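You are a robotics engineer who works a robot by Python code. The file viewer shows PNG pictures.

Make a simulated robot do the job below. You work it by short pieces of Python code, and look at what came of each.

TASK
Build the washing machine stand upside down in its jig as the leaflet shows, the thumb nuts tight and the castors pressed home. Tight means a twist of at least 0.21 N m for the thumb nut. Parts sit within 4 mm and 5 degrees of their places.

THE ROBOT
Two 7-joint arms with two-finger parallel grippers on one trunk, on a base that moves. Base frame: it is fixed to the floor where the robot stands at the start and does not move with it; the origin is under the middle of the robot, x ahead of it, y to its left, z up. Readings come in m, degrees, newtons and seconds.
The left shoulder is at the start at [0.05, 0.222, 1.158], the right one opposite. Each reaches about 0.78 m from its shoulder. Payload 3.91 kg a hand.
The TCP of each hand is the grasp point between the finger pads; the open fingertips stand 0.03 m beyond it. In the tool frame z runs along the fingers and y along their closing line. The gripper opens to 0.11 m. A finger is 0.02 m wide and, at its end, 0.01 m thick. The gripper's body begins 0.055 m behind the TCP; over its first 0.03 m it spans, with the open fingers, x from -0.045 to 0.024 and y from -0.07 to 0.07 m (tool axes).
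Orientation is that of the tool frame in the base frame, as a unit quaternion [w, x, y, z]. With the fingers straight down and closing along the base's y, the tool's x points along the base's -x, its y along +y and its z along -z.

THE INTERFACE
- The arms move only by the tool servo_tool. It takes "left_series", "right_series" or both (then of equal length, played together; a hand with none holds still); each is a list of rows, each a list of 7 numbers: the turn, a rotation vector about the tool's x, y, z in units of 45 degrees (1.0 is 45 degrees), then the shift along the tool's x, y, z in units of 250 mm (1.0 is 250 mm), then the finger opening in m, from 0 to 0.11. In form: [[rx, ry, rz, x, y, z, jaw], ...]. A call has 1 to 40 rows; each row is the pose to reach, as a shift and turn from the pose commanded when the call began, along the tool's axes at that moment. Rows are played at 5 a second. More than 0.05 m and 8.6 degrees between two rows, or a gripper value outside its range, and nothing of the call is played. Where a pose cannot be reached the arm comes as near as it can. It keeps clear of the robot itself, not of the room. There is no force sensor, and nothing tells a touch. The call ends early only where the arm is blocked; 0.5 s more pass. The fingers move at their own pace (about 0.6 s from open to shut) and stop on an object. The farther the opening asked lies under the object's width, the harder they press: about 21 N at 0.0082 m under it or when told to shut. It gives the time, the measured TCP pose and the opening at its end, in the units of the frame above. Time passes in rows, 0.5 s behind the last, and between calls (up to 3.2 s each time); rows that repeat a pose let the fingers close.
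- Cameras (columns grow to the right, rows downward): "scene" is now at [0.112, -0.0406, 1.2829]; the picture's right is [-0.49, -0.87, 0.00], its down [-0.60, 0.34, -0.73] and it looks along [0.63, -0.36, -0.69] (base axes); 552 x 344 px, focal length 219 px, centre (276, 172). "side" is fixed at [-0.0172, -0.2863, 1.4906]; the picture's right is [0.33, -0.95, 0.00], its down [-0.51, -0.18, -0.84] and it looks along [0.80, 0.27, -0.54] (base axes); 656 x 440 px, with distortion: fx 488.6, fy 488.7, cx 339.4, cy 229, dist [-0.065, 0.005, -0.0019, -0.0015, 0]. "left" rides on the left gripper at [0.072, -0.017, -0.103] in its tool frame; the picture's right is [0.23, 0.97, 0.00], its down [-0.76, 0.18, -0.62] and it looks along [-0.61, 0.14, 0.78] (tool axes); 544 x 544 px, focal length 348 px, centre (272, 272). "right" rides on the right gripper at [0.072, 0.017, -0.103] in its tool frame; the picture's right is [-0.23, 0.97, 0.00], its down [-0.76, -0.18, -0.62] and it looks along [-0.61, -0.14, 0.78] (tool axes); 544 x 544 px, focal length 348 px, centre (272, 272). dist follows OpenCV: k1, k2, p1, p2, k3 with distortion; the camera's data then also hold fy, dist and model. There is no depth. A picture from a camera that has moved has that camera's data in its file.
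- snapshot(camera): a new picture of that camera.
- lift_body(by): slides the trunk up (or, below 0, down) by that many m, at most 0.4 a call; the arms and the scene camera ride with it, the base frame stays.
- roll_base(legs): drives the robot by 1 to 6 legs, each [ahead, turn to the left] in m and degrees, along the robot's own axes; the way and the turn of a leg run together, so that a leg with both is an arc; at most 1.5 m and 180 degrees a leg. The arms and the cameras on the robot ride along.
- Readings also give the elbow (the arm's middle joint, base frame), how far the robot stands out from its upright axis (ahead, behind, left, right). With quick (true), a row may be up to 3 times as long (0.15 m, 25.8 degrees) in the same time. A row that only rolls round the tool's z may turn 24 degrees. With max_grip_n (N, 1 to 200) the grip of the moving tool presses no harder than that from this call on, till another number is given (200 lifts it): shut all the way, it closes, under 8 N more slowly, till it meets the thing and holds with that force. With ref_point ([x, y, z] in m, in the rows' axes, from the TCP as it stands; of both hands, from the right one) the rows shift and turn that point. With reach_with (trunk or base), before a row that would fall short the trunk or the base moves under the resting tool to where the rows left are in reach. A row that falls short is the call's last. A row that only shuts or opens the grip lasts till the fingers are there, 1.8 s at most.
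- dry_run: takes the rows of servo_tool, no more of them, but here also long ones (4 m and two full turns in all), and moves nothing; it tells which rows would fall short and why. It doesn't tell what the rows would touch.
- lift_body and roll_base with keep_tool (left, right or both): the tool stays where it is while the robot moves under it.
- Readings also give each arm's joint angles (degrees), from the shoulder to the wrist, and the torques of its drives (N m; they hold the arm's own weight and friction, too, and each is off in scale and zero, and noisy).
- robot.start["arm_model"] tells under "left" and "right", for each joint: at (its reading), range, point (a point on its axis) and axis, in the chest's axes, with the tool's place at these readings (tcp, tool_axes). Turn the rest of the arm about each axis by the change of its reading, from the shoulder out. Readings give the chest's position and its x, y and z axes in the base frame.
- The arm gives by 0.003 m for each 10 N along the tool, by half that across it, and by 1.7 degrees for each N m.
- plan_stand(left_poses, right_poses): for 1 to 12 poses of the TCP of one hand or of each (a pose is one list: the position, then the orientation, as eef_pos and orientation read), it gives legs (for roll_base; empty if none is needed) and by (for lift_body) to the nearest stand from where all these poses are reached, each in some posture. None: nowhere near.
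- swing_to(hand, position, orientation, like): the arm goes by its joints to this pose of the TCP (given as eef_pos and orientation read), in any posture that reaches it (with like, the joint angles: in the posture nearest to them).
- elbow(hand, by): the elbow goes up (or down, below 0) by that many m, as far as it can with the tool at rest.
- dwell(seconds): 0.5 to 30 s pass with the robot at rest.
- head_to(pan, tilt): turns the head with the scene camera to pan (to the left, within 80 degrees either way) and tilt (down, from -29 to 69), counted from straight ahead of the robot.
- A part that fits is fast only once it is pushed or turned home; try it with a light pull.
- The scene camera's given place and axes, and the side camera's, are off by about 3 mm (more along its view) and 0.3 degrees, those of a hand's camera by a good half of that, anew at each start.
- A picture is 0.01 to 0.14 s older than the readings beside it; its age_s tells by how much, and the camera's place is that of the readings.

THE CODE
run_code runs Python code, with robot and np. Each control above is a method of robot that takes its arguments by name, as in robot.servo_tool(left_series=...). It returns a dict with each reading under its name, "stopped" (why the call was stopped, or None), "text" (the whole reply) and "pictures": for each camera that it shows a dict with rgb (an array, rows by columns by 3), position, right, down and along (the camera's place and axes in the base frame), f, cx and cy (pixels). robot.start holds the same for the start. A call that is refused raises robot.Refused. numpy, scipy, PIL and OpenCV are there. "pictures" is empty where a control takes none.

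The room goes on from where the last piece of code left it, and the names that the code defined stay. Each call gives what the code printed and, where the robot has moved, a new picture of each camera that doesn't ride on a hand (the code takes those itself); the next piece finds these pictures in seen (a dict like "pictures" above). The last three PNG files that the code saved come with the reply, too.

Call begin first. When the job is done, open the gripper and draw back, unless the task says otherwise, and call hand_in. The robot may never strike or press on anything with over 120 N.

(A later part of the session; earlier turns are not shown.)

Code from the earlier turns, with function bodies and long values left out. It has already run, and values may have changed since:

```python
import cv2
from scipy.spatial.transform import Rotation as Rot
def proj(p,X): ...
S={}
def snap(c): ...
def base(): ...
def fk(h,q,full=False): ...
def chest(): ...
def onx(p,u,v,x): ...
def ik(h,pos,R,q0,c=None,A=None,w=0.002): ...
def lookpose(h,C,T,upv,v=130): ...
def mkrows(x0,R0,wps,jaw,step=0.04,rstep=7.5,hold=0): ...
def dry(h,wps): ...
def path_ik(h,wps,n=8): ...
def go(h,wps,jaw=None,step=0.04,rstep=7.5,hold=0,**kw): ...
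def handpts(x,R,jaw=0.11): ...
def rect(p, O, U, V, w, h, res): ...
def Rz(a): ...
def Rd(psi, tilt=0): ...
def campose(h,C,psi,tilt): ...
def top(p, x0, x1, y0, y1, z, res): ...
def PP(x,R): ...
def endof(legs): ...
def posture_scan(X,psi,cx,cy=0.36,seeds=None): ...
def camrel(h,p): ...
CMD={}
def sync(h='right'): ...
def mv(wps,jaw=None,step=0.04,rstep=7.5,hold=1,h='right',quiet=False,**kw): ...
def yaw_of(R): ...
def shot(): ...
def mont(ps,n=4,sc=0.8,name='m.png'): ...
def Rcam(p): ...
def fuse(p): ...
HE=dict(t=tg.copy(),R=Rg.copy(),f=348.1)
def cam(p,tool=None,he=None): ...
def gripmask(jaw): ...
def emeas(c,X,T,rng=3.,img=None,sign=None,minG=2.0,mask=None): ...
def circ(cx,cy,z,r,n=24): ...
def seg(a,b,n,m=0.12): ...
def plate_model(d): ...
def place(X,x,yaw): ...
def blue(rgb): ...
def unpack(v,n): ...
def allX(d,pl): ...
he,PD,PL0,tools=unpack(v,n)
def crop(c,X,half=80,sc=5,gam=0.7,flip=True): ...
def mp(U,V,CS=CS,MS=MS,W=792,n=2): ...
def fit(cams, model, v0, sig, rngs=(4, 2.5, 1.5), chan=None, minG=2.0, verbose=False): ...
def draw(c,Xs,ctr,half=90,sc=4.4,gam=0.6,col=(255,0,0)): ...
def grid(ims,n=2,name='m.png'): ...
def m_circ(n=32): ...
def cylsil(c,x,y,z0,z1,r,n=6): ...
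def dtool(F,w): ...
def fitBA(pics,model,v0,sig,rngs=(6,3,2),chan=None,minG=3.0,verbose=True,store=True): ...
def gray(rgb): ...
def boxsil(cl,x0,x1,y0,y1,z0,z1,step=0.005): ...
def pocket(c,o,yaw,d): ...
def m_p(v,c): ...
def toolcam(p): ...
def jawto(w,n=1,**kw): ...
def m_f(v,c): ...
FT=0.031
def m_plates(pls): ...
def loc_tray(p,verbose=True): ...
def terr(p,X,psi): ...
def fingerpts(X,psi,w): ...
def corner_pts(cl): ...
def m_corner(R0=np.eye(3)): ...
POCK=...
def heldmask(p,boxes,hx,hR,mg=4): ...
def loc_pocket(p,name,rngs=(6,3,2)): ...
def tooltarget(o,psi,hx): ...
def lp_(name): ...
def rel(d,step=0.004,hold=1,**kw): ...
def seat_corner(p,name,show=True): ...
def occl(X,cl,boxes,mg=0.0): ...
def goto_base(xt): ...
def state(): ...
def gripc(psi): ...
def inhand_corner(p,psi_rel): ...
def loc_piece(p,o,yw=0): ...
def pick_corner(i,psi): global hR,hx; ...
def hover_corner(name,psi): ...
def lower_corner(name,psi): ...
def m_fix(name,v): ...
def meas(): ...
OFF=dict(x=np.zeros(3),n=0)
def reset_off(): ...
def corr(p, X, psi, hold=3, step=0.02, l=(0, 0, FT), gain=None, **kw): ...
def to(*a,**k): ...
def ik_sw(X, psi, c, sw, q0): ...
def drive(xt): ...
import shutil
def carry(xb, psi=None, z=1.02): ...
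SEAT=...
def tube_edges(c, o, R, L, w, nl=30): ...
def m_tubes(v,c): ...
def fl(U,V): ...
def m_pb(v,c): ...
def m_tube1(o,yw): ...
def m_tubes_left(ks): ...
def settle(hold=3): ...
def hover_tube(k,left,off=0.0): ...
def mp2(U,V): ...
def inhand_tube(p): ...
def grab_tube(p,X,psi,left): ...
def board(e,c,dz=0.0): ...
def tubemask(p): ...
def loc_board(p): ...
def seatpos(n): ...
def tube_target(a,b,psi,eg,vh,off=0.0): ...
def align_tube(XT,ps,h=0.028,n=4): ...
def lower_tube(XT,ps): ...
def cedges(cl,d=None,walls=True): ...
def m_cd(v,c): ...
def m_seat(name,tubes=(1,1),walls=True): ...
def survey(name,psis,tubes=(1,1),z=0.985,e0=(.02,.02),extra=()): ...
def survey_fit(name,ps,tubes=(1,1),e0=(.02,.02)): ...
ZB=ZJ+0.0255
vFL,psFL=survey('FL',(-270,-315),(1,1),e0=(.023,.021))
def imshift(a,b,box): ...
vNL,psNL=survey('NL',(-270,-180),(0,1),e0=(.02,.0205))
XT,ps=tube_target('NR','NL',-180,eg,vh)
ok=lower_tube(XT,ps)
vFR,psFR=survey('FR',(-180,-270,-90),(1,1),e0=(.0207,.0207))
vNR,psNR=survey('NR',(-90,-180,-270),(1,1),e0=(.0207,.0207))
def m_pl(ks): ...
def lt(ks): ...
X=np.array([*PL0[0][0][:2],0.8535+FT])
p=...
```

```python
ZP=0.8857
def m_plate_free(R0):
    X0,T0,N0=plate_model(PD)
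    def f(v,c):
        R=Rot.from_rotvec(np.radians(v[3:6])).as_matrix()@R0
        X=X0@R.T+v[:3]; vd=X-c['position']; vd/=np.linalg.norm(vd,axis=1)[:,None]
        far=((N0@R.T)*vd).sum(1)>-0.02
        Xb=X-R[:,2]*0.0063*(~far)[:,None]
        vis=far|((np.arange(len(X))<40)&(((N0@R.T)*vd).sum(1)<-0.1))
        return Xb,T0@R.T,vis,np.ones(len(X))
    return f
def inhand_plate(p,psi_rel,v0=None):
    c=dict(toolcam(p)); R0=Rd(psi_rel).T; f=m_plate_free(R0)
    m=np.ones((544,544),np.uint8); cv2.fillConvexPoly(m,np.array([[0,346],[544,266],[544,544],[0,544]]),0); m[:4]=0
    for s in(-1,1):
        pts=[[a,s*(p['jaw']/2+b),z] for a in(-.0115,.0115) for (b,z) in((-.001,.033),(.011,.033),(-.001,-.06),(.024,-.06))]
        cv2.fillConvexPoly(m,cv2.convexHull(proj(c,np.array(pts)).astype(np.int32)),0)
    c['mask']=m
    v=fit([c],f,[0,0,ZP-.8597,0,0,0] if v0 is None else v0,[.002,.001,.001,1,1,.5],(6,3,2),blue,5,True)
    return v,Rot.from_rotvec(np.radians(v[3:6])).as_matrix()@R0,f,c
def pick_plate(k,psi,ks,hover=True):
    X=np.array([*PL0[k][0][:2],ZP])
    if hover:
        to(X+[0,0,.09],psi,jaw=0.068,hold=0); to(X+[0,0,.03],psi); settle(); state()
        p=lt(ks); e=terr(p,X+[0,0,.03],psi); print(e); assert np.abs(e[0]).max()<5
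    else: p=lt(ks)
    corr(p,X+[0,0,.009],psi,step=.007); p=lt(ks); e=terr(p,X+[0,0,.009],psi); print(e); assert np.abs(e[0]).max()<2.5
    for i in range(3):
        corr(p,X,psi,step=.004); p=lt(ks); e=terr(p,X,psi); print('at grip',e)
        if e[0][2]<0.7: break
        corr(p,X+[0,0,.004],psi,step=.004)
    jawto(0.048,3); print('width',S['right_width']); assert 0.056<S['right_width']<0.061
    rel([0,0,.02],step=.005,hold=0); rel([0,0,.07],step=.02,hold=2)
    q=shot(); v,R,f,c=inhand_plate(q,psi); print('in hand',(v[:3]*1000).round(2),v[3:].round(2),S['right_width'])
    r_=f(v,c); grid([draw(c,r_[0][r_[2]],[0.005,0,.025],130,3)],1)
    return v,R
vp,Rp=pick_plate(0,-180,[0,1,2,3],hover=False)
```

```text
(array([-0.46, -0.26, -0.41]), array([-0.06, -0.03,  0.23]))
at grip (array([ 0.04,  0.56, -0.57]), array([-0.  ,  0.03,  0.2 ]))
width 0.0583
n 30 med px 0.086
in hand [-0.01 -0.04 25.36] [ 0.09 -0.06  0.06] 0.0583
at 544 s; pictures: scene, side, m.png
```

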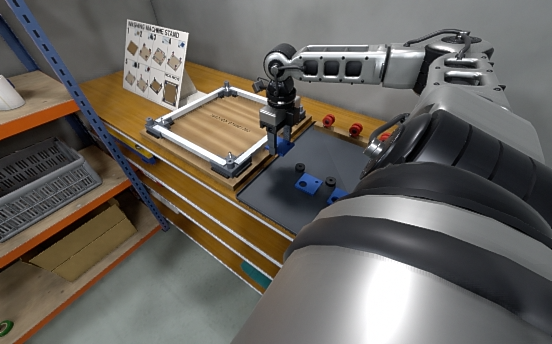

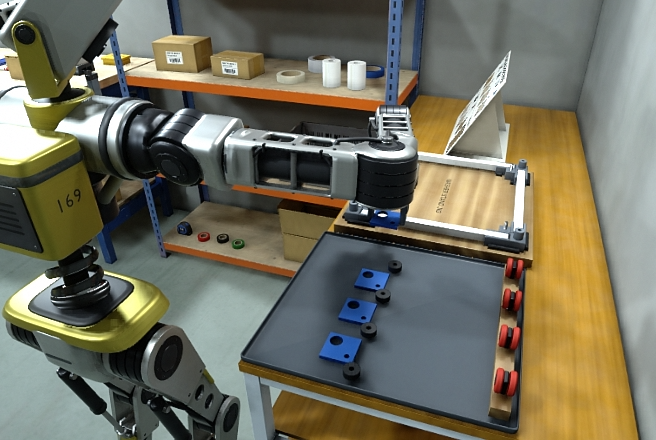

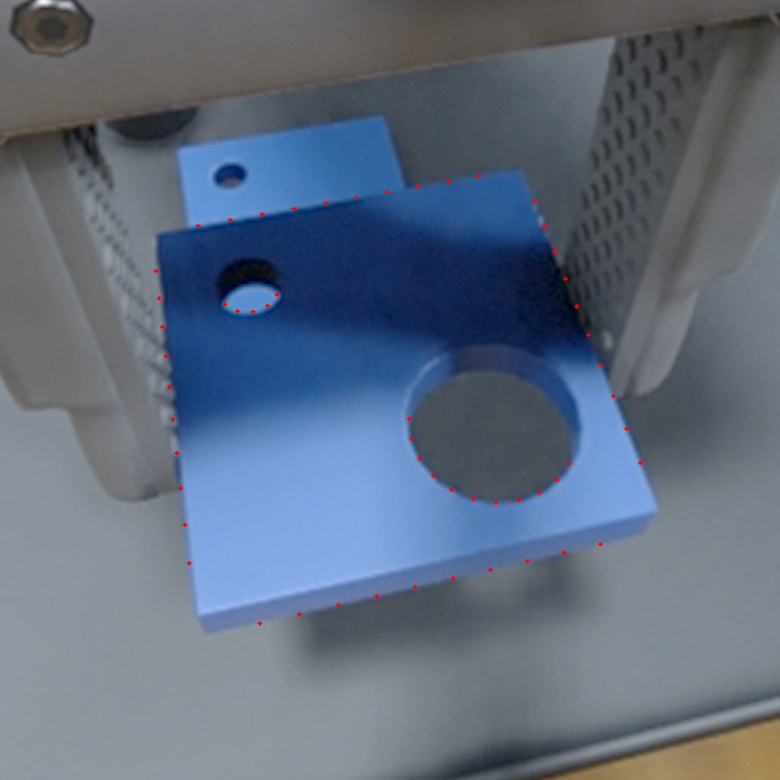

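```python
SV={'NR':vNR,'FR':vFR,'FL':vFL.copy(),'NL':vNL.copy()}
SV['FL'][4]=.0203; SV['NL'][4]=.0206; SV['NL'][6]=.001
def plate_block(X,C,o,R,mg=.0008):
    Xl=(X-o)@R; cl=R.T@(C-o); hid=np.zeros(len(X),bool); thru=np.ones(len(X),bool)
    for z in (0,-.0063):
        t=(z-Xl[:,2])/(cl[2]-Xl[:,2]); q=Xl+t[:,None]*(cl-Xl)
        hid|=(t>0)&(np.abs(q[:,:2]).max(1)<.0297+mg*2)
        thru&=(np.hypot(q[:,0]-.0125,q[:,1]-.0125)<.0114-mg)|(t<=0)
    return hid&~thru
def loc_seat_plate(p,name,vp,Rp,rngs=(5,3,2,1.5),verbose=False):
    m=m_seat(name); c0=toolcam(p)
    def f(v,c):
        X,T,vis,_=m(SV[name],c)
        Rt=np.array([c['right'],c['down'],c['along']]).T@HE['R'].T; xt=c['position']-Rt@HE['t']
        return X,T,vis&~plate_block(X,c['position'],xt+Rt@vp[:3],Rt@Rp),None
    fitBA([p],f,[],[],rngs,None,2.5,verbose); p['f_']=f; return p
def cornerpose(name):
    o,yw=POCK[name]; v=SV[name]; return np.array([o[0]+v[0],o[1]+v[1],ZB+v[2]]),Rz(yw+v[3])
def plate_err(p,name,vp,Rp):
    # world error of the plate's lower hole mouths against boss and stud; height of its underside over the block's top; tilt
    x,R=p['tool']; o,Rc=cornerpose(name)
    hb=x+R@(vp[:3]+Rp@[.0125,.0125,-.0063]); hs=x+R@(vp[:3]+Rp@[-.0165,-.0165,-.0063])
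    eb=hb-o; es=hs-(o+Rc@[-.029,-.029,0]); rv=np.degrees(Rot.from_matrix(R@Rp@Rc.T).as_rotvec())
    return eb*1000,es*1000,rv
def plate_tool(name,psi_rel,psi,vp,Rp,h):
    o,Rc=cornerpose(name); ps=psi+SV[name][3]+vp[5]
    return o+Rc@[-.0125,-.0125,.0063+h]-Rd(ps)@vp[:3],ps
goto_base(0.58)
to([1.0,-0.08,1.0],-90,hold=2)
vp,Rp,f,c=inhand_plate(shot(),-180,vp); print((vp[:3]*1000).round(2),vp[3:].round(2))
XT,ps=plate_tool('NR',-180,-90,vp,Rp,0.0)
to(XT+[0,0,.05],ps); to(XT+[0,0,.030],ps,step=.01); settle(); state()
p=loc_seat_plate(shot(),'NR',vp,Rp,verbose=True); print(*[a.round(2) for a in plate_err(p,'NR',vp,Rp)])
def showp(p,X0,half=130,sc=3.5):
    r_=p['f_'](None,cam(p)); return draw(cam(p),r_[0][r_[2]],X0,half,sc)
grid([showp(p,XT)],1)
```

```text
base [0.582 0.369 0.   ]
n 42 med px 0.154
[-0.47 -0.16 26.82] [-0.12 -1.11  0.3 ]
q [31.0, 70.1, -30.0, 110.9, -104.9, 98.5, -60.3] elbow [ 0.7  -0.13  1.11]
n 100 med px 0.28 max dpose 0.7
[-1.66 -0.56 30.74] [-1.81 -0.71 31.11] [-1.06  0.31 -0.29]
at 553 s; pictures: scene, side, m.png
```

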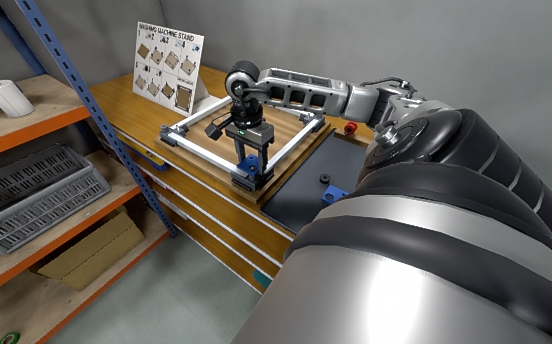

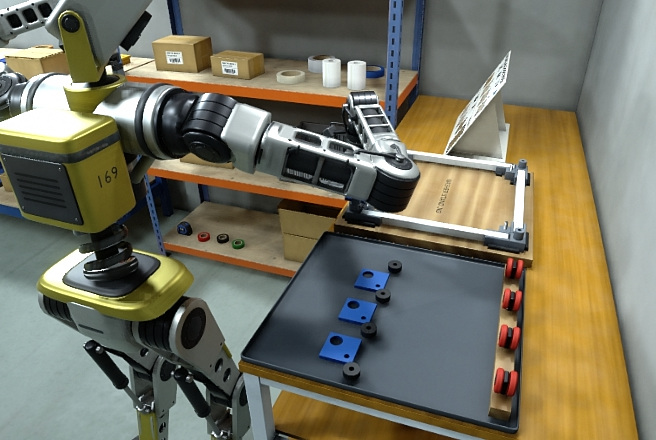

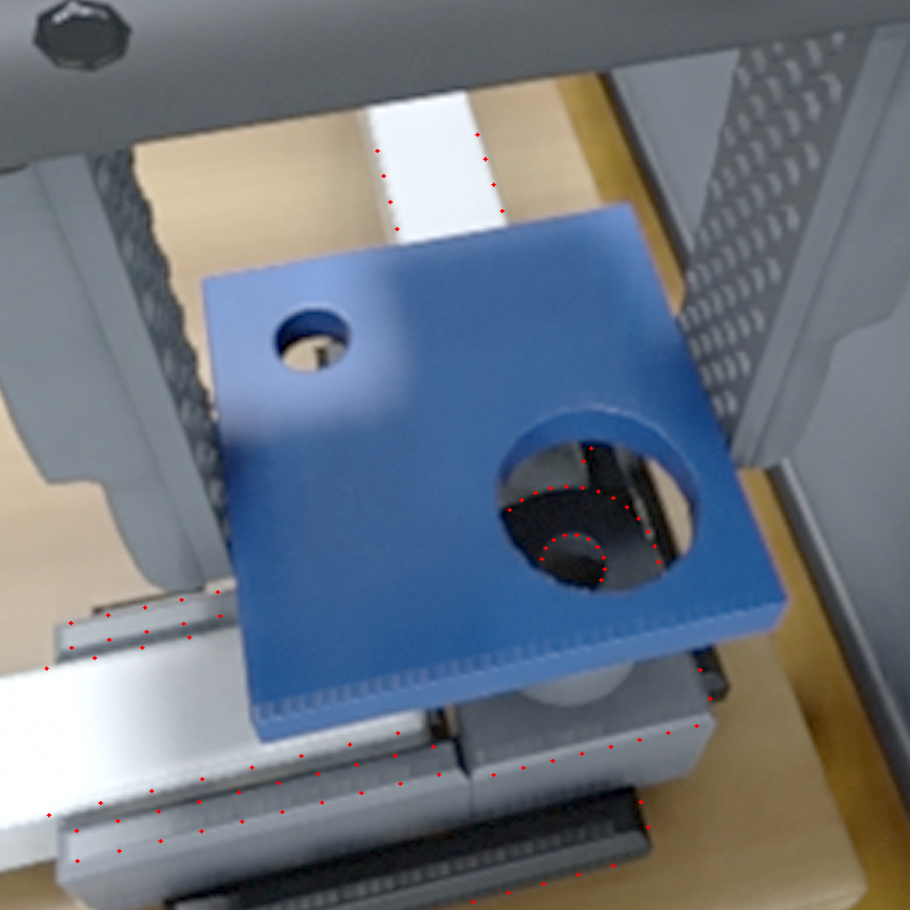

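```python
def inhand_plate(p,psi_rel,v0=None,zsig=.0001,tsig=.1,verbose=True):
    c=dict(toolcam(p)); R0=Rd(psi_rel).T; f0=m_plate_free(R0); N0=plate_model(PD)[2]
    def f(v,c):
        X,T,vis,sg=f0(v,c); return X+v[6]*(N0@R0.T),T,vis,sg
    m=np.ones((544,544),np.uint8); cv2.fillConvexPoly(m,np.array([[0,346],[544,266],[544,544],[0,544]]),0); m[:4]=0
    for s in(-1,1):
        pts=[[a,s*(p['jaw']/2+b),z] for a in(-.0115,.0115) for (b,z) in((-.001,.033),(.011,.033),(-.001,-.06),(.024,-.06))]
        cv2.fillConvexPoly(m,cv2.convexHull(proj(c,np.array(pts)).astype(np.int32)),0)
    c['mask']=m
    v=fit([c],f,[0,0,0.0256,0,0,0,0] if v0 is None else v0,[.002,.001,zsig,tsig,tsig,.5,.0002],(6,3,2),blue,5,verbose)
    return v,Rot.from_rotvec(np.radians(v[3:6])).as_matrix()@R0,f,c
vp,Rp,f,c=inhand_plate(p,-180,[0,0,.02536,0,0,0,0]); print((vp[[0,1,2,6]]*1000).round(2),vp[3:6].round(2))
def trim_plate(name,psi,h,tol=0.3,n=7,p=None):
    XT,ps=plate_tool(name,None,psi,vp,Rp,h); dy=0.; E=[]
    for i in range(n):
        if p is None or i>0: p=loc_seat_plate(shot(),name,vp,Rp)
        eb,es,rv=plate_err(p,name,vp,Rp); print('  ',eb.round(2),es.round(2),rv.round(2),fitBA.last[1],round(fitBA.last[2],2))
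        if max(np.hypot(*eb[:2]),np.hypot(*es[:2])-.1)<tol and abs(eb[2]-h*1000)<1.2: return p,True
        if i==n-1: break
        xc,Rc=CMD['right']; g=[0.8,0.6,0.5][min(i,2)]
        d=-np.r_[(eb[:2]*.6+es[:2]*.4),eb[2]-h*1000]*1e-3*g
        dyaw=-rv[2]*0.6 if abs(rv[2])>0.25 else 0
        Rn=Rz(dyaw)@Rc
        mv([(xc+d+[0,0,.004],Rz(1.2 if dyaw else 0)@Rn),(xc+d,Rn)],step=.004,hold=3)
    return p,False
XT,ps=plate_tool('NR',-180,-90,vp,Rp,0.0)
corr(p,XT+[0,0,.0245],ps,step=.004)
p,ok=trim_plate('NR',-90,0.0245)
grid([showp(p,XT+[0,0,.01])],1)
```

```text
n 42 med px 0.173
[ 0.01 -0.05 25.37 -0.07] [-0.02  0.01  0.29]
   [ 0.86  0.55 24.37] [ 0.73  0.42 24.15] [ 0.08  0.36 -0.26] 86 0.26
   [ 0.01 -0.3  23.93] [ 0.02 -0.29 23.72] [0.09 0.31 0.01] 98 0.27
at 555 s; pictures: scene, side, m.png
```

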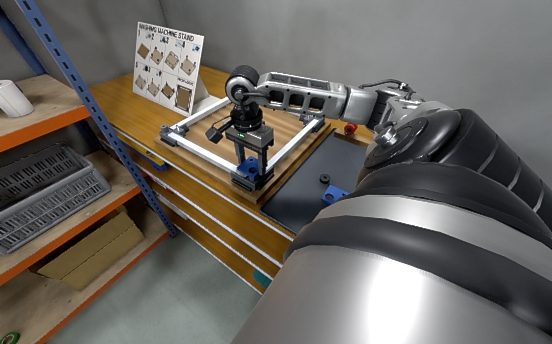

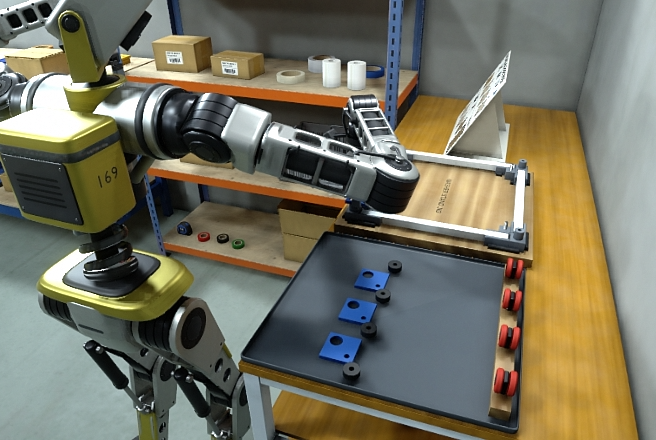

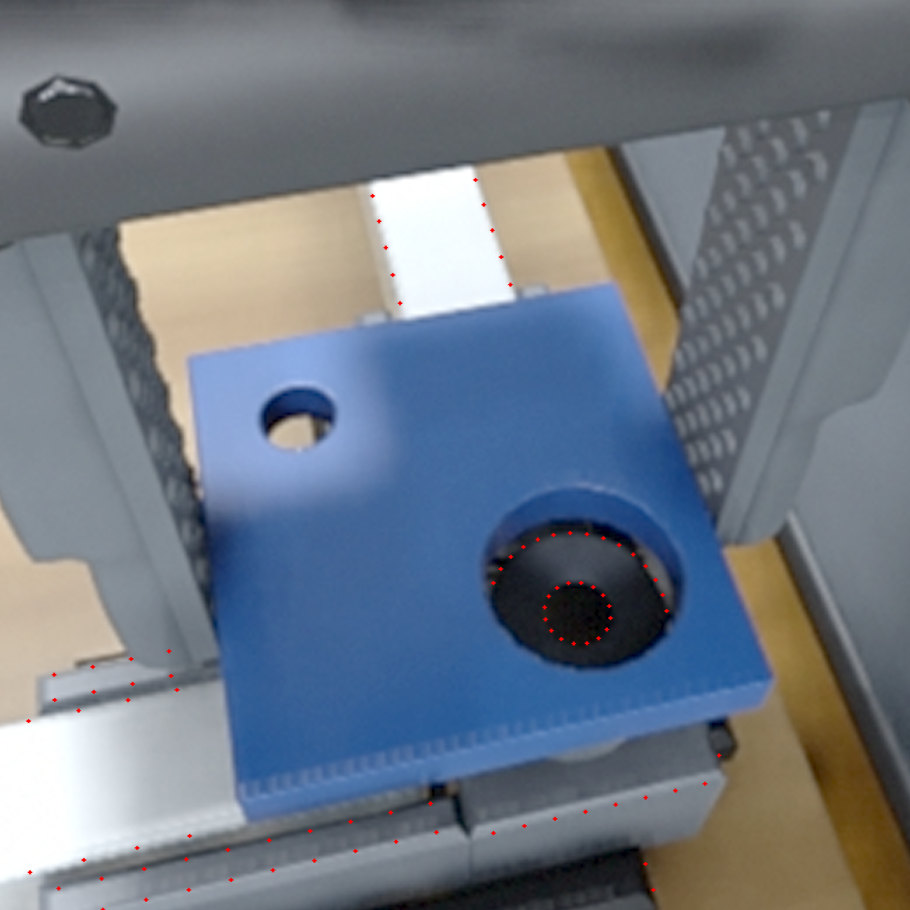

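```python
def chk_plate(name):
    p=loc_seat_plate(shot(),name,vp,Rp); eb,es,rv=plate_err(p,name,vp,Rp)
    v2=inhand_plate(p,PREL,vp,zsig=.0002,tsig=2,verbose=False)[0]
    print('  ',eb.round(2),es.round(2),rv.round(2),'slip',((v2-vp)[:3]*1000).round(2),(v2-vp)[3:6].round(2),S['right_joint torques'])
    return p,eb,v2-vp
PREL=-180
rel([0,0,-.006],step=.002,hold=2); p,eb,dv=chk_plate('NR')
grid([showp(p,XT+[0,0,.0])],1)
```

```text
[ 0.39 -0.01 18.85] [ 0.42  0.02 18.6 ] [0.13 0.35 0.05] slip [0.05 0.09 0.1 ] [-0.29 -0.01 -0.29] [7.54, 8.45, 5.6, 1.03, -0.02, -0.01, -0.01]
at 557 s; pictures: scene, side, m.png
```

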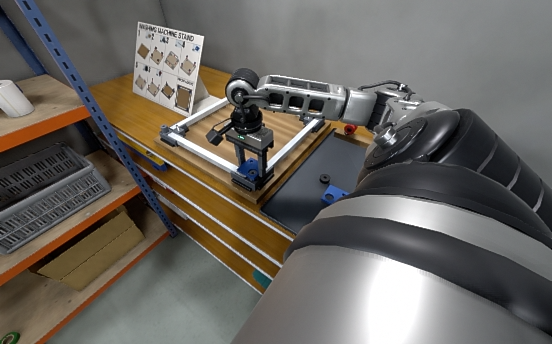

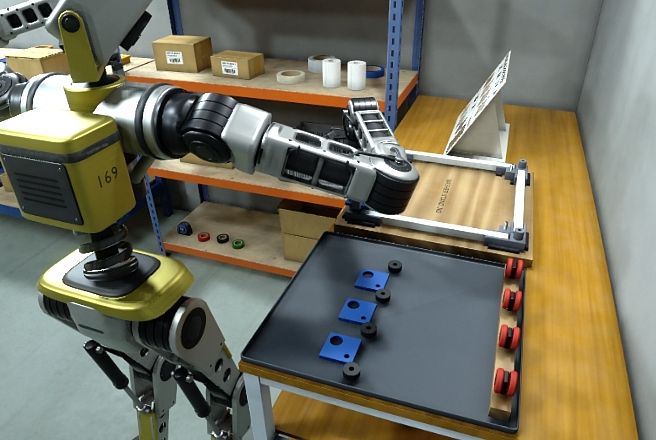

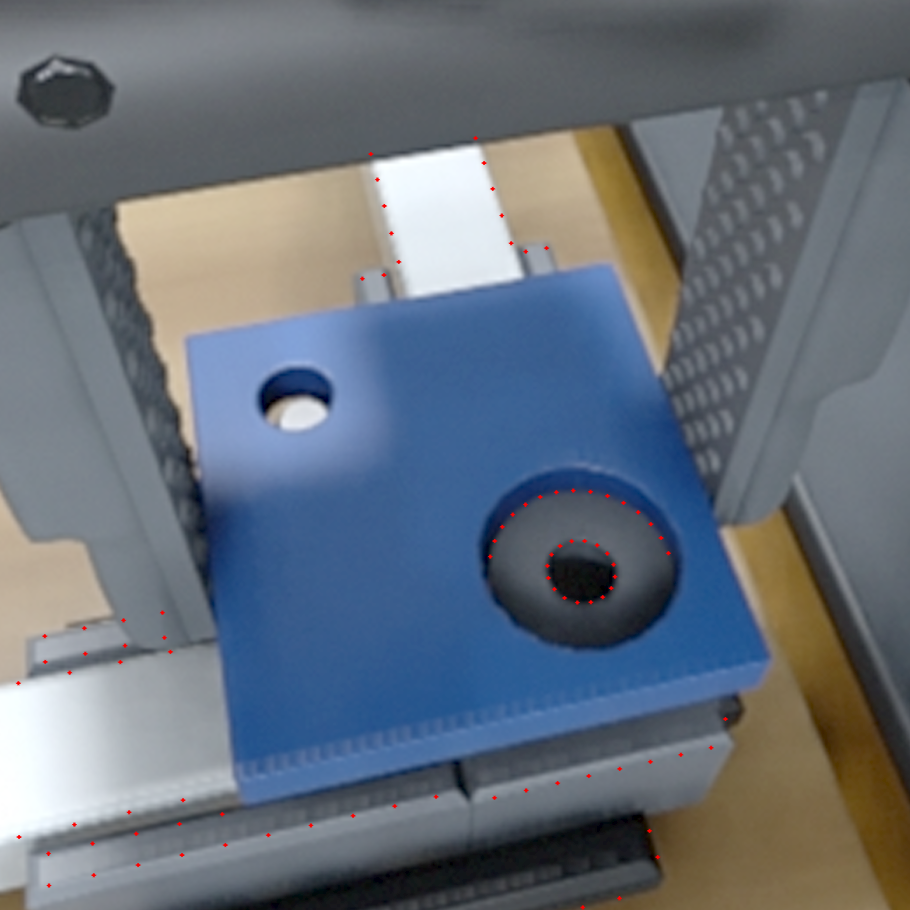

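```python
def slide_plate(name,h0):
    h=h0
    for d in (.006,.006):
        rel([0,0,-d],step=.003,hold=1); h-=d*1000; p,eb,dv=chk_plate(name)
        if eb[2]-h>2.2 or abs(dv[4])>3: print('STUCK'); return False
    rel([0,0,-(eb[2]-0.0)*1e-3],step=.003,hold=2); p,eb,dv=chk_plate(name)
    return eb[2]<2
ok=slide_plate('NR',eb[2]); assert ok
jawto(0.070,2); rel([0,0,.05],step=.012,hold=2)
def plate_seat(name,ps_):
    m=m_seat(name); o,Rc=cornerpose(name); f0=m_plate_free(Rc); o0=o+Rc@[-.0125,-.0125,.0068]
    def f(v,c):
        X,T,vis,_=m(SV[name],c); vv=np.r_[o0+v[:3],v[3:]]
        Xl=(X-o)@Rc; cl=Rc.T@(c['position']-o); top=Xl[:,2]>.015
        vis=vis&(top|~occl(Xl,cl,[(-.043,.018,-.043,.018,-.002,.0075)],.001))
        X2,T2,v2,_=f0(vv,c); v2=v2&~occl((X2-o)@Rc,cl,[(-.0125,.0125,-.0125,.0125,.008,.022),(-.0345,-.0235,-.0345,-.0235,.008,.021)]); v2[40:]=False
        return np.vstack([X,X2]),np.vstack([T,T2]),np.r_[vis,v2],None
    v=fitBA(ps_,f,np.zeros(6),[.0006,.0006,.002,1,1,.6],(4,2.5,1.5),None,2.5)
    print(name,'plate mm',(v[:3]*1000).round(2),'deg',v[3:].round(2))
    grid([draw(cam(q),(lambda r:r[0][r[2]])(f(v,cam(q))),o0,100,3.5) for q in ps_],len(ps_)); return v
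pa=shot(); to(CMD['right'][0],-180,hold=3); pb=shot()
plate_seat('NR',[pa,pb]);
```

```text
[-0.8  -0.23 12.19] [-0.75 -0.18 11.96] [0.11 0.36 0.09] slip [0.09 0.05 0.08] [-0.39 -0.18 -0.23] [6.93, 8.4, 5.73, 1.15, 0.02, -0.08, -0.1]
   [-0.83 -0.53  5.35] [-0.81 -0.51  5.18] [0.01 0.33 0.04] slip [ 0.12  0.08 -0.06] [-0.53 -0.03 -0.11] [8.0, 7.59, 5.45, 1.21, 0.03, 0.06, 0.06]
   [-0.83 -0.22  1.96] [-0.78 -0.18  1.88] [0.01 0.15 0.09] slip [ 0.01  0.03 -0.03] [-0.47 -0.13 -0.16] [6.87, 7.35, 4.5, 0.83, -0.11, -0.02, -0.04]
n 333 med px 0.172 max dpose 1.5
NR plate mm [-0.99 -0.34  1.55] deg [ 1.34 -0.63  0.26]
at 565 s; pictures: scene, side, m.png
```

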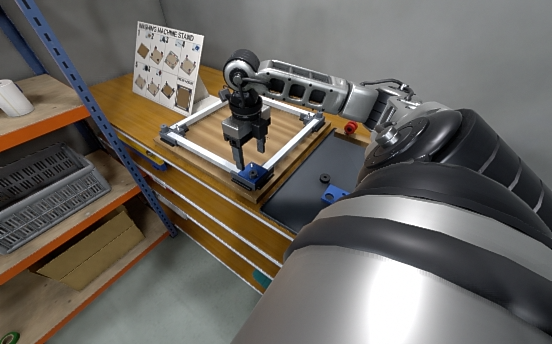

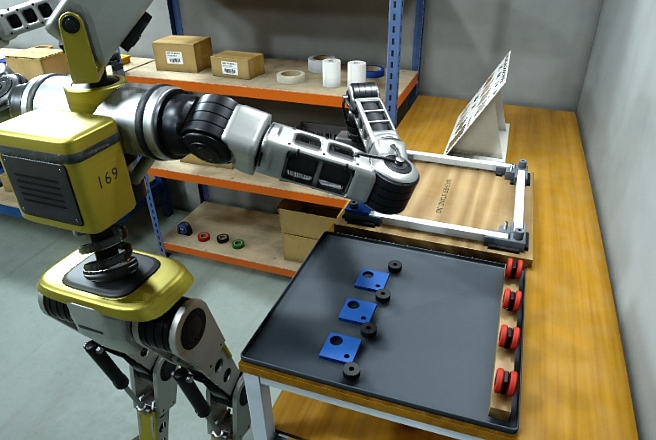

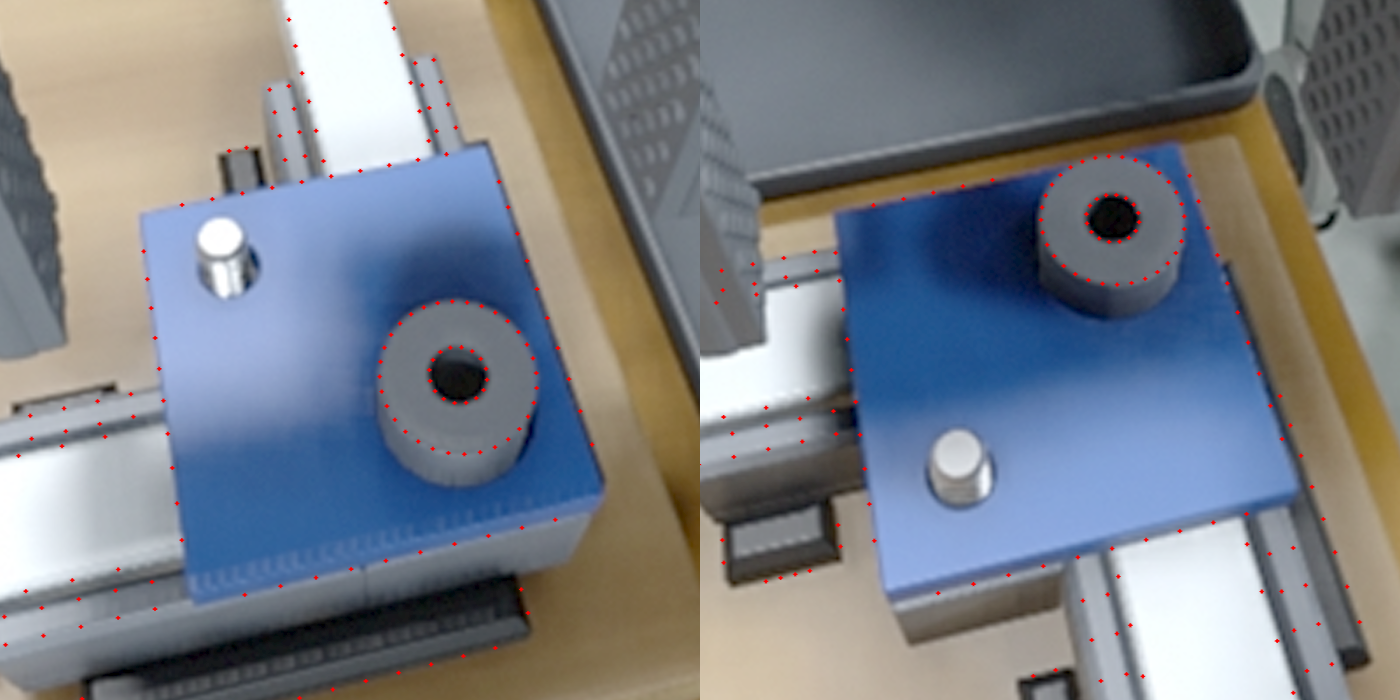

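```python
def pick_plate2(k,psi,ks):
    global vp,Rp,PREL
    X=np.array([*PL0[k][0][:2],ZP]); PREL=psi
    to(X+[0,0,.09],psi,jaw=0.068,hold=0); to(X+[0,0,.03],psi); settle(); state()
    p=lt(ks); e=terr(p,X+[0,0,.03],psi); print(e); assert np.abs(e[0]).max()<5
    corr(p,X+[0,0,.009],psi,step=.007); p=lt(ks); e=terr(p,X+[0,0,.009],psi); print(e); assert np.abs(e[0]).max()<2.5
    for i in range(3):
        corr(p,X-[0,0,.0003*i],psi,step=.004); p=lt(ks); e=terr(p,X,psi); print('at grip',e)
        if e[0][2]<0.5: break
        corr(p,X+[0,0,.004],psi,step=.004)
    zin=max(p['tool'][0][2],0.88505)-0.8597
    jawto(0.048,3); print('width',S['right_width']); assert 0.056<S['right_width']<0.061
    rel([0,0,.02],step=.005,hold=0); rel([0,0,.07],step=.02,hold=2)
    q=shot(); vp,Rp,f,c=inhand_plate(q,psi,[0,0,zin,0,0,0,0]); print('in hand',(vp[:3]*1000).round(2),vp[3:6].round(2),S['right_width'])
def hover_plate(name,psi):
    global vp,Rp
    XT,ps=plate_tool(name,None,psi,vp,Rp,0.0)
    to(XT+[0,0,.08],ps,step=.03); state(); to(XT+[0,0,.032],ps,step=.012); settle()
    p=shot(); vp,Rp,f,c=inhand_plate(p,PREL,vp); print('in hand',(vp[:3]*1000).round(2),vp[3:6].round(2))
    XT,ps=plate_tool(name,None,psi,vp,Rp,0.0)
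    loc_seat_plate(p,name,vp,Rp,verbose=True); print(*[a.round(2) for a in plate_err(p,name,vp,Rp)])
    corr(p,XT+[0,0,.0245],ps,step=.004)
    p,ok=trim_plate(name,psi,0.0245,tol=.4)
    grid([showp(p,XT+[0,0,.01],130,3)],1); return p,ok
carry(0.43,-90)
pick_plate2(1,-90,[1,2,3])
carry(0.74,-180)
p,ok=hover_plate('FR',-270)
```

```text
base [ 0.4303  0.3716 -0.4   ]
q [23.9, 93.6, -45.4, 107.8, -93.6, 68.6, -74.0] elbow [ 0.49 -0.15  1.21]
(array([ 0.3 , -0.38, -1.08]), array([-0.05, -0.07,  0.14]))
(array([-0.67, -0.2 ,  0.1 ]), array([-0.05, -0.08,  0.14]))
at grip (array([-0.21, -0.46, -0.4 ]), array([-0.01, -0.07,  0.15]))
width 0.0581
n 43 med px 0.234
in hand [ 0.76  0.11 25.54] [-0.02 -0.05  0.19] 0.0581
base [ 0.7347  0.3733 -0.2   ]
q [20.0, 104.7, -48.2, 56.9, -62.4, 76.0, 44.4] elbow [ 0.77 -0.14  1.26]
n 38 med px 0.254
in hand [ 0.54  0.12 25.59] [-0.04 -0.02  0.2 ]
n 86 med px 0.221 max dpose 2.0
[-0.46  1.45 31.59] [-0.55  1.53 31.7 ] [0.32 0.09 0.18]
   [-0.34 -0.16 25.13] [-0.44 -0.06 25.24] [0.33 0.1  0.19] 81 0.25
at 594 s; pictures: scene, side, m.png
```

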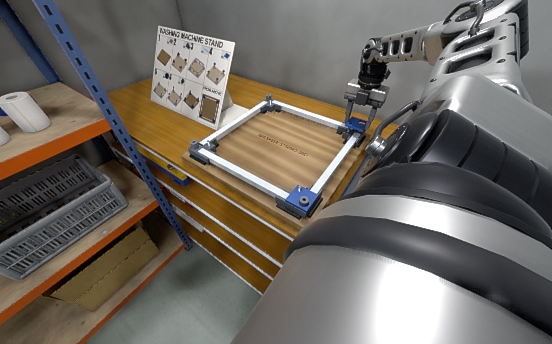

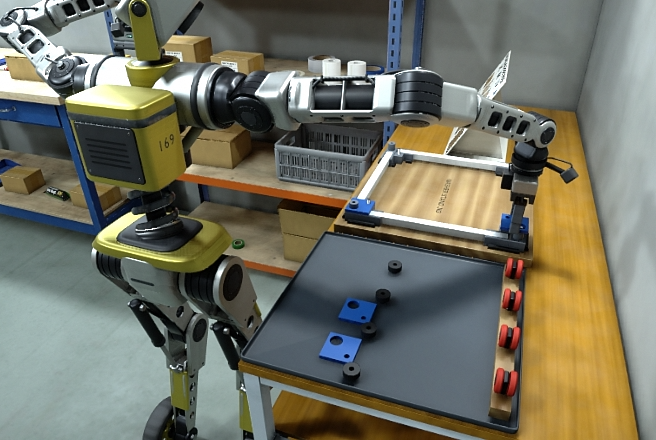

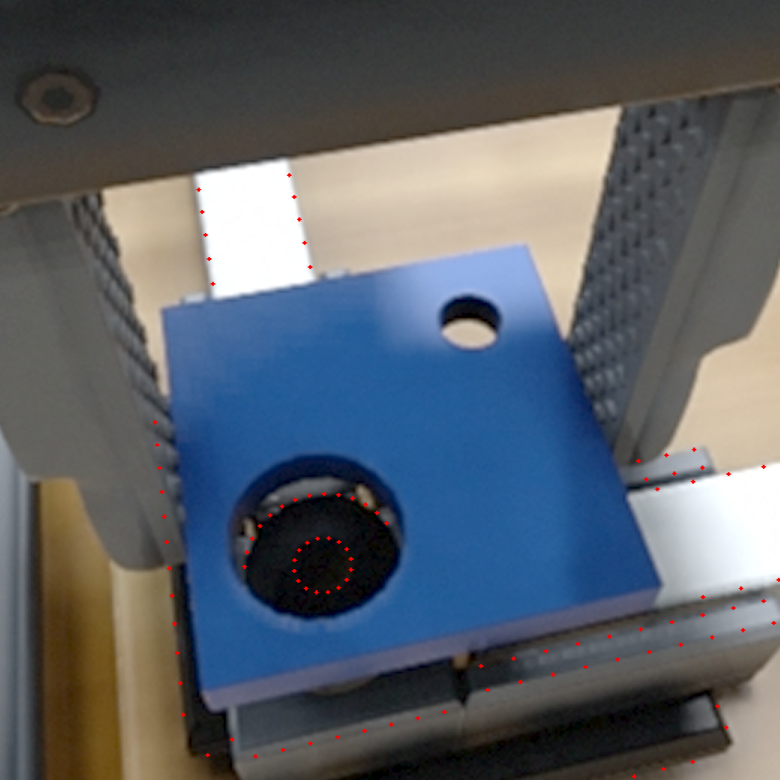

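```python
def put_plate(name,p):
    h=plate_err(p,name,vp,Rp)[0][2]
    rel([0,0,-(h-18)*1e-3],step=.002,hold=2); p,eb,dv=chk_plate(name)
    if eb[2]>19.6 or abs(dv[4])>2.5:
        print('NOT ENTERED'); rel([0,0,.007],step=.003); return False
    h=eb[2]
    for d in (.006,.006):
        rel([0,0,-d],step=.003,hold=1); h-=d*1000; p,eb,dv=chk_plate(name)
        if eb[2]-h>2.2 or abs(dv[4])>3: print('STUCK'); return False
    rel([0,0,-(eb[2]-1.0)*1e-3],step=.003,hold=2); p,eb,dv=chk_plate(name)
    if eb[2]>3.2: print('HIGH'); return False
    jawto(0.070,2); rel([0,0,.05],step=.012,hold=2)
    plate_seat(name,[shot()]); return True
ok=put_plate('FR',p); assert ok
carry(0.33,-180)
pick_plate2(2,-180,[2,3])
```

```text
[-0.73  0.22 18.7 ] [-0.81  0.3  18.81] [0.32 0.1  0.15] slip [ 0.01 -0.04  0.05] [-0.14  0.27 -0.31] [2.76, 14.92, 4.15, -2.89, -0.07, 0.01, -0.01]
   [-0.45  0.34 11.87] [-0.51  0.4  11.95] [0.25 0.08 0.13] slip [0.18 0.04 0.06] [ 0.09 -0.32 -0.16] [2.96, 15.1, 4.04, -3.17, -0.08, -0.06, 0.0]
   [-0.27  0.38  5.95] [-0.35  0.45  6.06] [0.32 0.1  0.14] slip [ 0.25 -0.03 -0.06] [-0.08 -0.4  -0.18] [2.65, 15.0, 4.02, -3.24, -0.09, -0.07, 0.01]
   [-0.16  0.05  2.25] [-0.25  0.14  2.38] [0.27 0.02 0.17] slip [ 0.17 -0.02 -0.09] [ 0.14 -0.26 -0.14] [2.41, 15.06, 3.4, -2.65, -0.08, 0.02, -0.02]
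n 184 med px 0.137 max dpose 1.3
FR plate mm [-0.15  0.6   0.4 ] deg [ 0.4  -0.72  0.12]
base [ 0.3266  0.3718 -0.2   ]
q [18.2, 94.5, -40.2, 107.9, -92.7, 68.0, 16.4] elbow [ 0.39 -0.15  1.21]
(array([-0.5 , -0.02, -0.51]), array([ 0.01,  0.19, -0.12]))
(array([ 0.24,  0.11, -0.27]), array([ 0.  ,  0.2 , -0.08]))
at grip (array([-1.25,  0.58,  0.78]), array([-0.  ,  0.15, -0.07]))
at grip (array([-1.09, -0.22, -0.27]), array([ 0.05,  0.18, -0.08]))
width 0.0582
n 30 med px 0.113
in hand [ 0.74 -0.08 25.72] [ 0.01 -0.02 -0.06] 0.0582
at 620 s; pictures: scene, side, m.png
```

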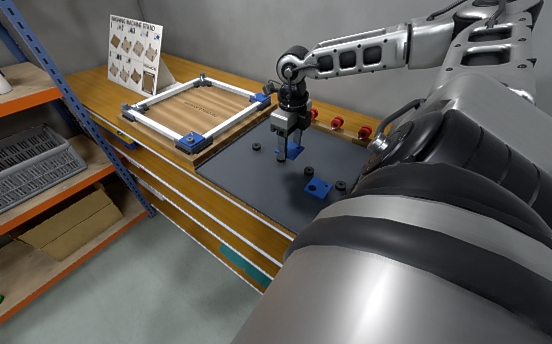

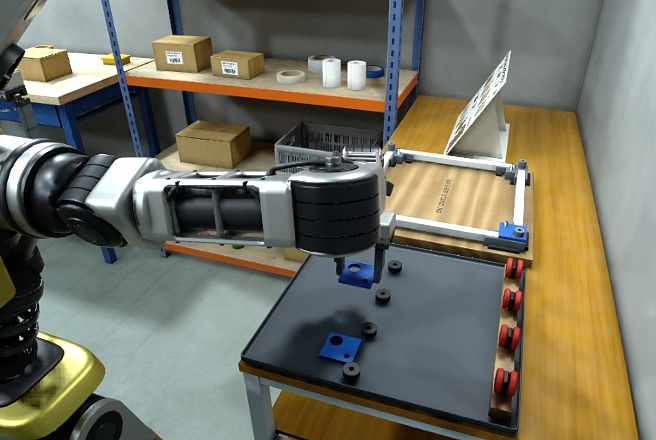

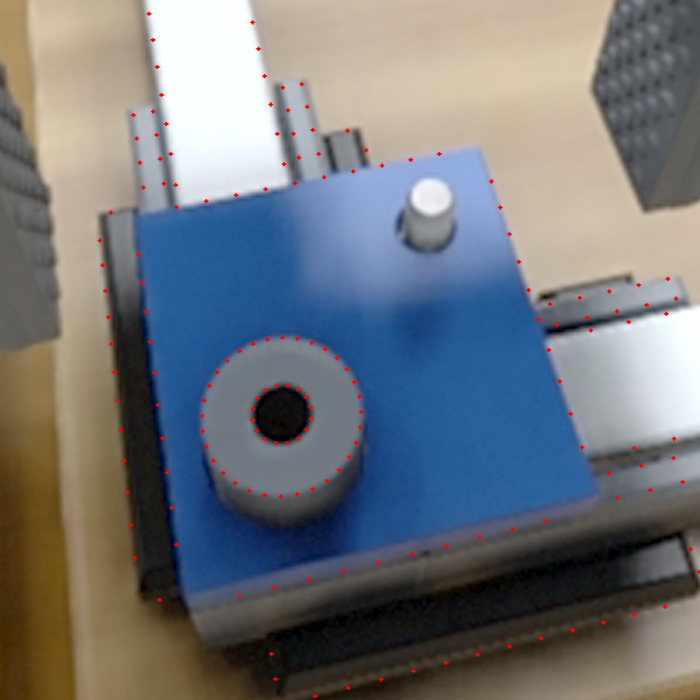

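```python
carry(1.03,-270)
to([1.25,-0.355,1.02],-270,hold=0)
p,ok=hover_plate('FL',-270); assert ok
ok=put_plate('FL',p); print(ok)
```

```text
base [1.0386 0.3731 0.    ]
q [23.2, 85.5, -13.7, 46.0, -99.8, 94.0, 47.1] elbow [ 1.12 -0.15  1.18]
n 42 med px 0.155
in hand [ 0.8   0.06 25.76] [-0.02  0.03 -0.22]
n 78 med px 0.128 max dpose 1.3
[ 0.06  0.09 29.85] [-0.11 -0.08 29.79] [-0.1   0.    0.33]
   [ 0.02 -0.16 24.3 ] [ 0.07 -0.12 24.32] [-0.04  0.09 -0.09] 79 0.16
   [-0.16 -0.35 18.06] [-0.12 -0.32 18.11] [-0.02  0.11 -0.07] slip [ 0.11  0.03 -0.04] [-0.87  0.2  -0.1 ] [4.32, 14.98, 4.2, 0.16, -0.02, -0.03, -0.02]
   [-0.27 -0.13 12.56] [-0.25 -0.1  12.52] [-0.16  0.07 -0.05] slip [ 0.1  -0.01 -0.04] [-1.1   0.25 -0.23] [4.85, 15.21, 4.0, 0.04, -0.09, -0.04, 0.01]
   [-0.46  0.56  6.06] [-0.42  0.6   6.05] [-0.07  0.04 -0.07] slip [ 0.26 -0.08 -0.04] [-0.85 -0.44 -0.24] [5.12, 15.72, 3.83, -0.05, -0.16, -0.02, 0.01]
   [-0.4   0.57  1.58] [-0.34  0.63  1.6 ] [ 0.02  0.01 -0.13] slip [ 0.14 -0.02 -0.07] [-0.47 -0.22 -0.07] [3.65, 14.83, 3.7, 0.28, -0.01, -0.01, 0.02]
n 173 med px 0.157 max dpose 1.4
FL plate mm [-0.19  0.6   0.82] deg [ 0.06  0.42 -0.16]
True
at 642 s; pictures: scene, side, m.png
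```

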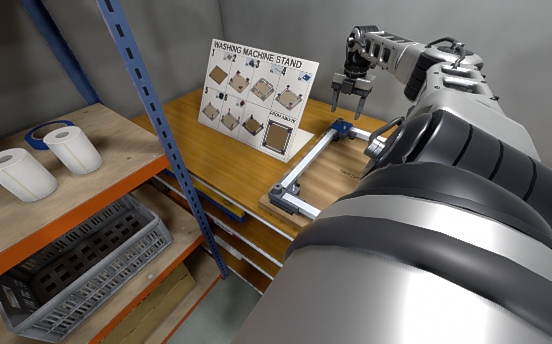

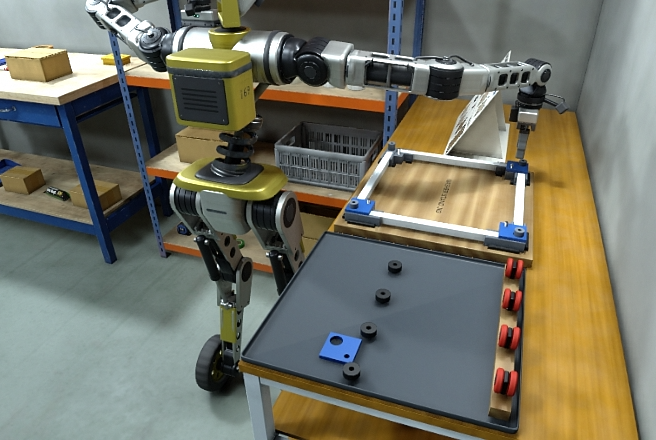

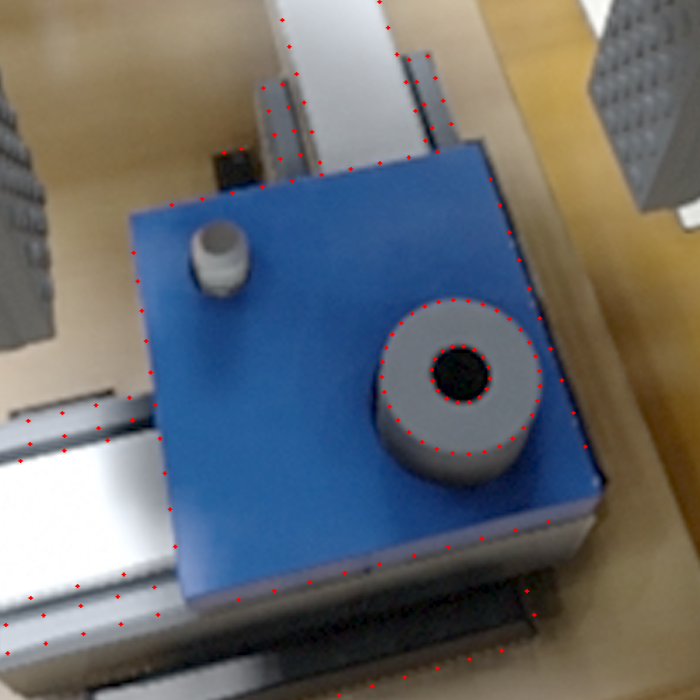

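```python
rel([0,0,.03],step=.02,hold=0); to([1.24,-0.35,1.02],-270,hold=0)
carry(0.24,-180)
pick_plate2(3,-180,[3])
carry(0.95,-180)
to([1.25,-0.02,1.02],-180,hold=0)
SV['NL'][5]=-.0005
p,ok=hover_plate('NL',-180); assert ok
ok=put_plate('NL',p); print(ok)
```

```text
err [-2.7  0.4 -3.7] [ 0.08  0.08 -0.15]
base [0.2393 0.3692 0.5   ]
q [13.2, 99.4, -39.3, 111.0, -90.4, 62.4, 17.4] elbow [ 0.3  -0.15  1.24]
(array([-1.51,  0.34,  0.61]), array([ 0.1 , -0.18, -0.03]))
(array([ 0.16,  0.35, -0.47]), array([ 0.05, -0.23, -0.06]))
at grip (array([ 1.2 ,  0.97, -0.49]), array([ 0.1 , -0.24, -0.02]))
width 0.0584
n 43 med px 0.114
in hand [-1.2  -0.06 25.54] [-0.01  0.04  0.01] 0.0584
base [0.9507 0.3792 1.1   ]
q [25.6, 71.6, -15.2, 114.6, -100.9, 107.0, 30.3] elbow [ 1.07 -0.13  1.12]
n 43 med px 0.23
in hand [-1.29 -0.18 25.54] [-0.06  0.03  0.21]
n 94 med px 0.253 max dpose 1.2
[-0.31  1.38 30.74] [-0.38  1.44 30.7 ] [-0.06 -0.14 -0.13]
   [ 0.67  0.58 25.71] [ 0.6   0.65 25.66] [-0.04 -0.13 -0.14] 83 0.23
   [-0.59 -0.32 24.5 ] [-0.66 -0.25 24.45] [-0.05 -0.14 -0.14] 83 0.26
   [ 0.18  0.47 24.28] [ 0.1   0.54 24.25] [-0.1  -0.15 -0.15] 84 0.26
   [-0.7  -0.32 24.34] [-0.75 -0.26 24.29] [-0.04 -0.14 -0.11] 85 0.24
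   [ 1.07  0.24 23.76] [ 0.98  0.34 23.74] [-0.12 -0.18 -0.18] 80 0.23
   [ 0.39 -0.76 25.54] [ 0.32 -0.69 25.46] [ 0.   -0.16 -0.13] 82 0.2
   [-0.28  0.28 24.1 ] [-0.37  0.37 24.04] [-0.04 -0.17 -0.17] 84 0.25
Traceback (most recent call last):
  File "code80", line 8, in <module>
    p,ok=hover_plate('NL',-180); assert ok
                                        ^^
AssertionError
at 686 s; pictures: scene, side, m.png
```

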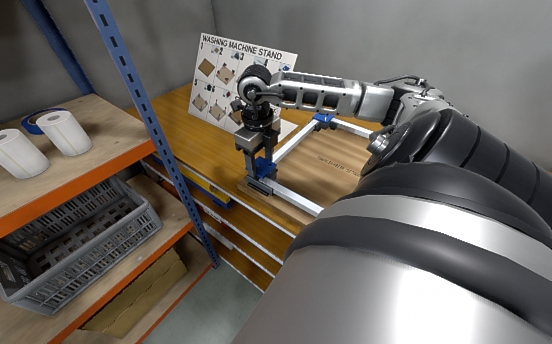

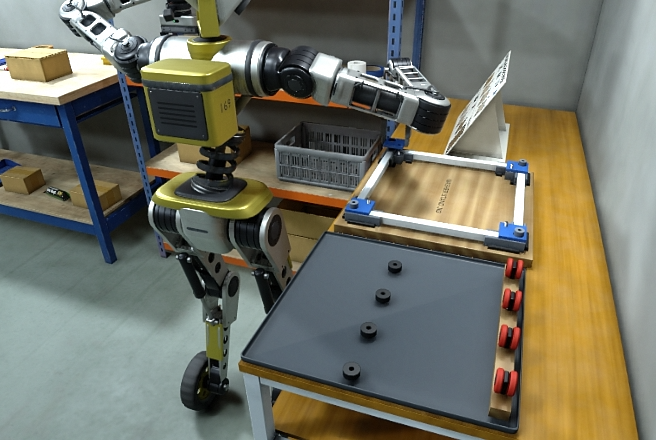

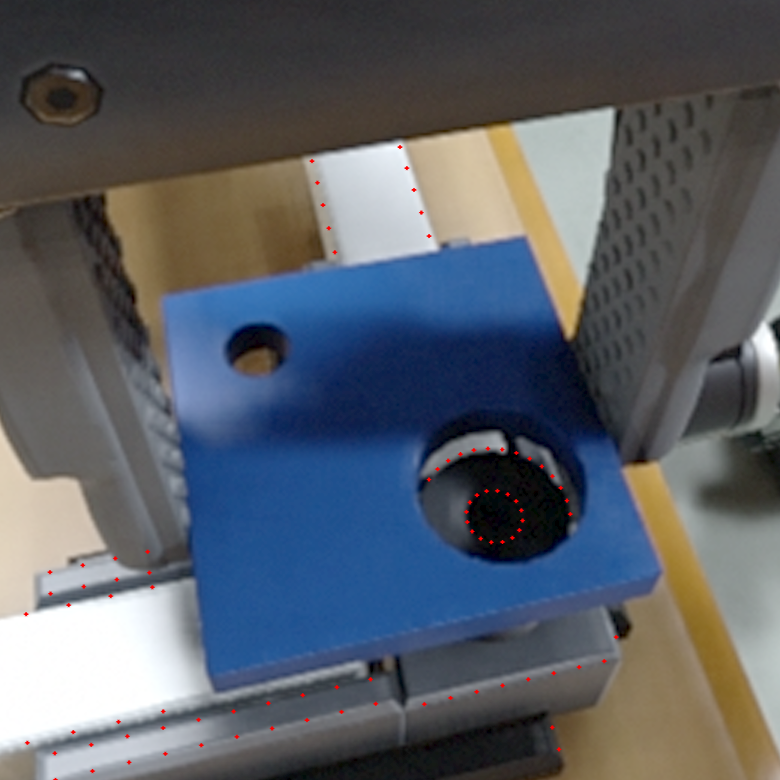

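```python
ok=put_plate('NL',p); print(ok)
```

```text
[-0.33  0.03 18.83] [-0.41  0.11 18.78] [-0.05 -0.16 -0.16] slip [0.01 0.12 0.04] [-0.92 -0.23 -0.36] [6.48, 9.34, 5.7, 1.07, -0.04, 0.0, -0.03]
   [ 0.26  0.71 12.43] [ 0.22  0.75 12.38] [-0.01 -0.12 -0.08] slip [ 0.09  0.12 -0.02] [-1.38 -0.4  -0.58] [6.98, 8.59, 5.34, 0.45, -0.17, -0.02, 0.0]
   [-0.08  0.26  6.63] [-0.13  0.31  6.57] [-0.06 -0.17 -0.11] slip [ 0.14  0.12 -0.1 ] [-1.48 -0.08 -0.52] [6.03, 9.7, 5.9, 1.09, -0.04, -0.1, 0.0]
   [-0.2  -0.01  2.09] [-0.26  0.05  2.01] [-0.04 -0.21 -0.13] slip [ 0.07  0.12 -0.12] [-1.32 -0.18 -0.43] [5.51, 8.6, 4.84, 0.93, -0.03, -0.09, -0.02]
n 175 med px 0.217 max dpose 2.2
NL plate mm [0.98 0.36 3.81] deg [ 0.06 -0.68 -0.3 ]
True
at 692 s; pictures: scene, side, m.png
```

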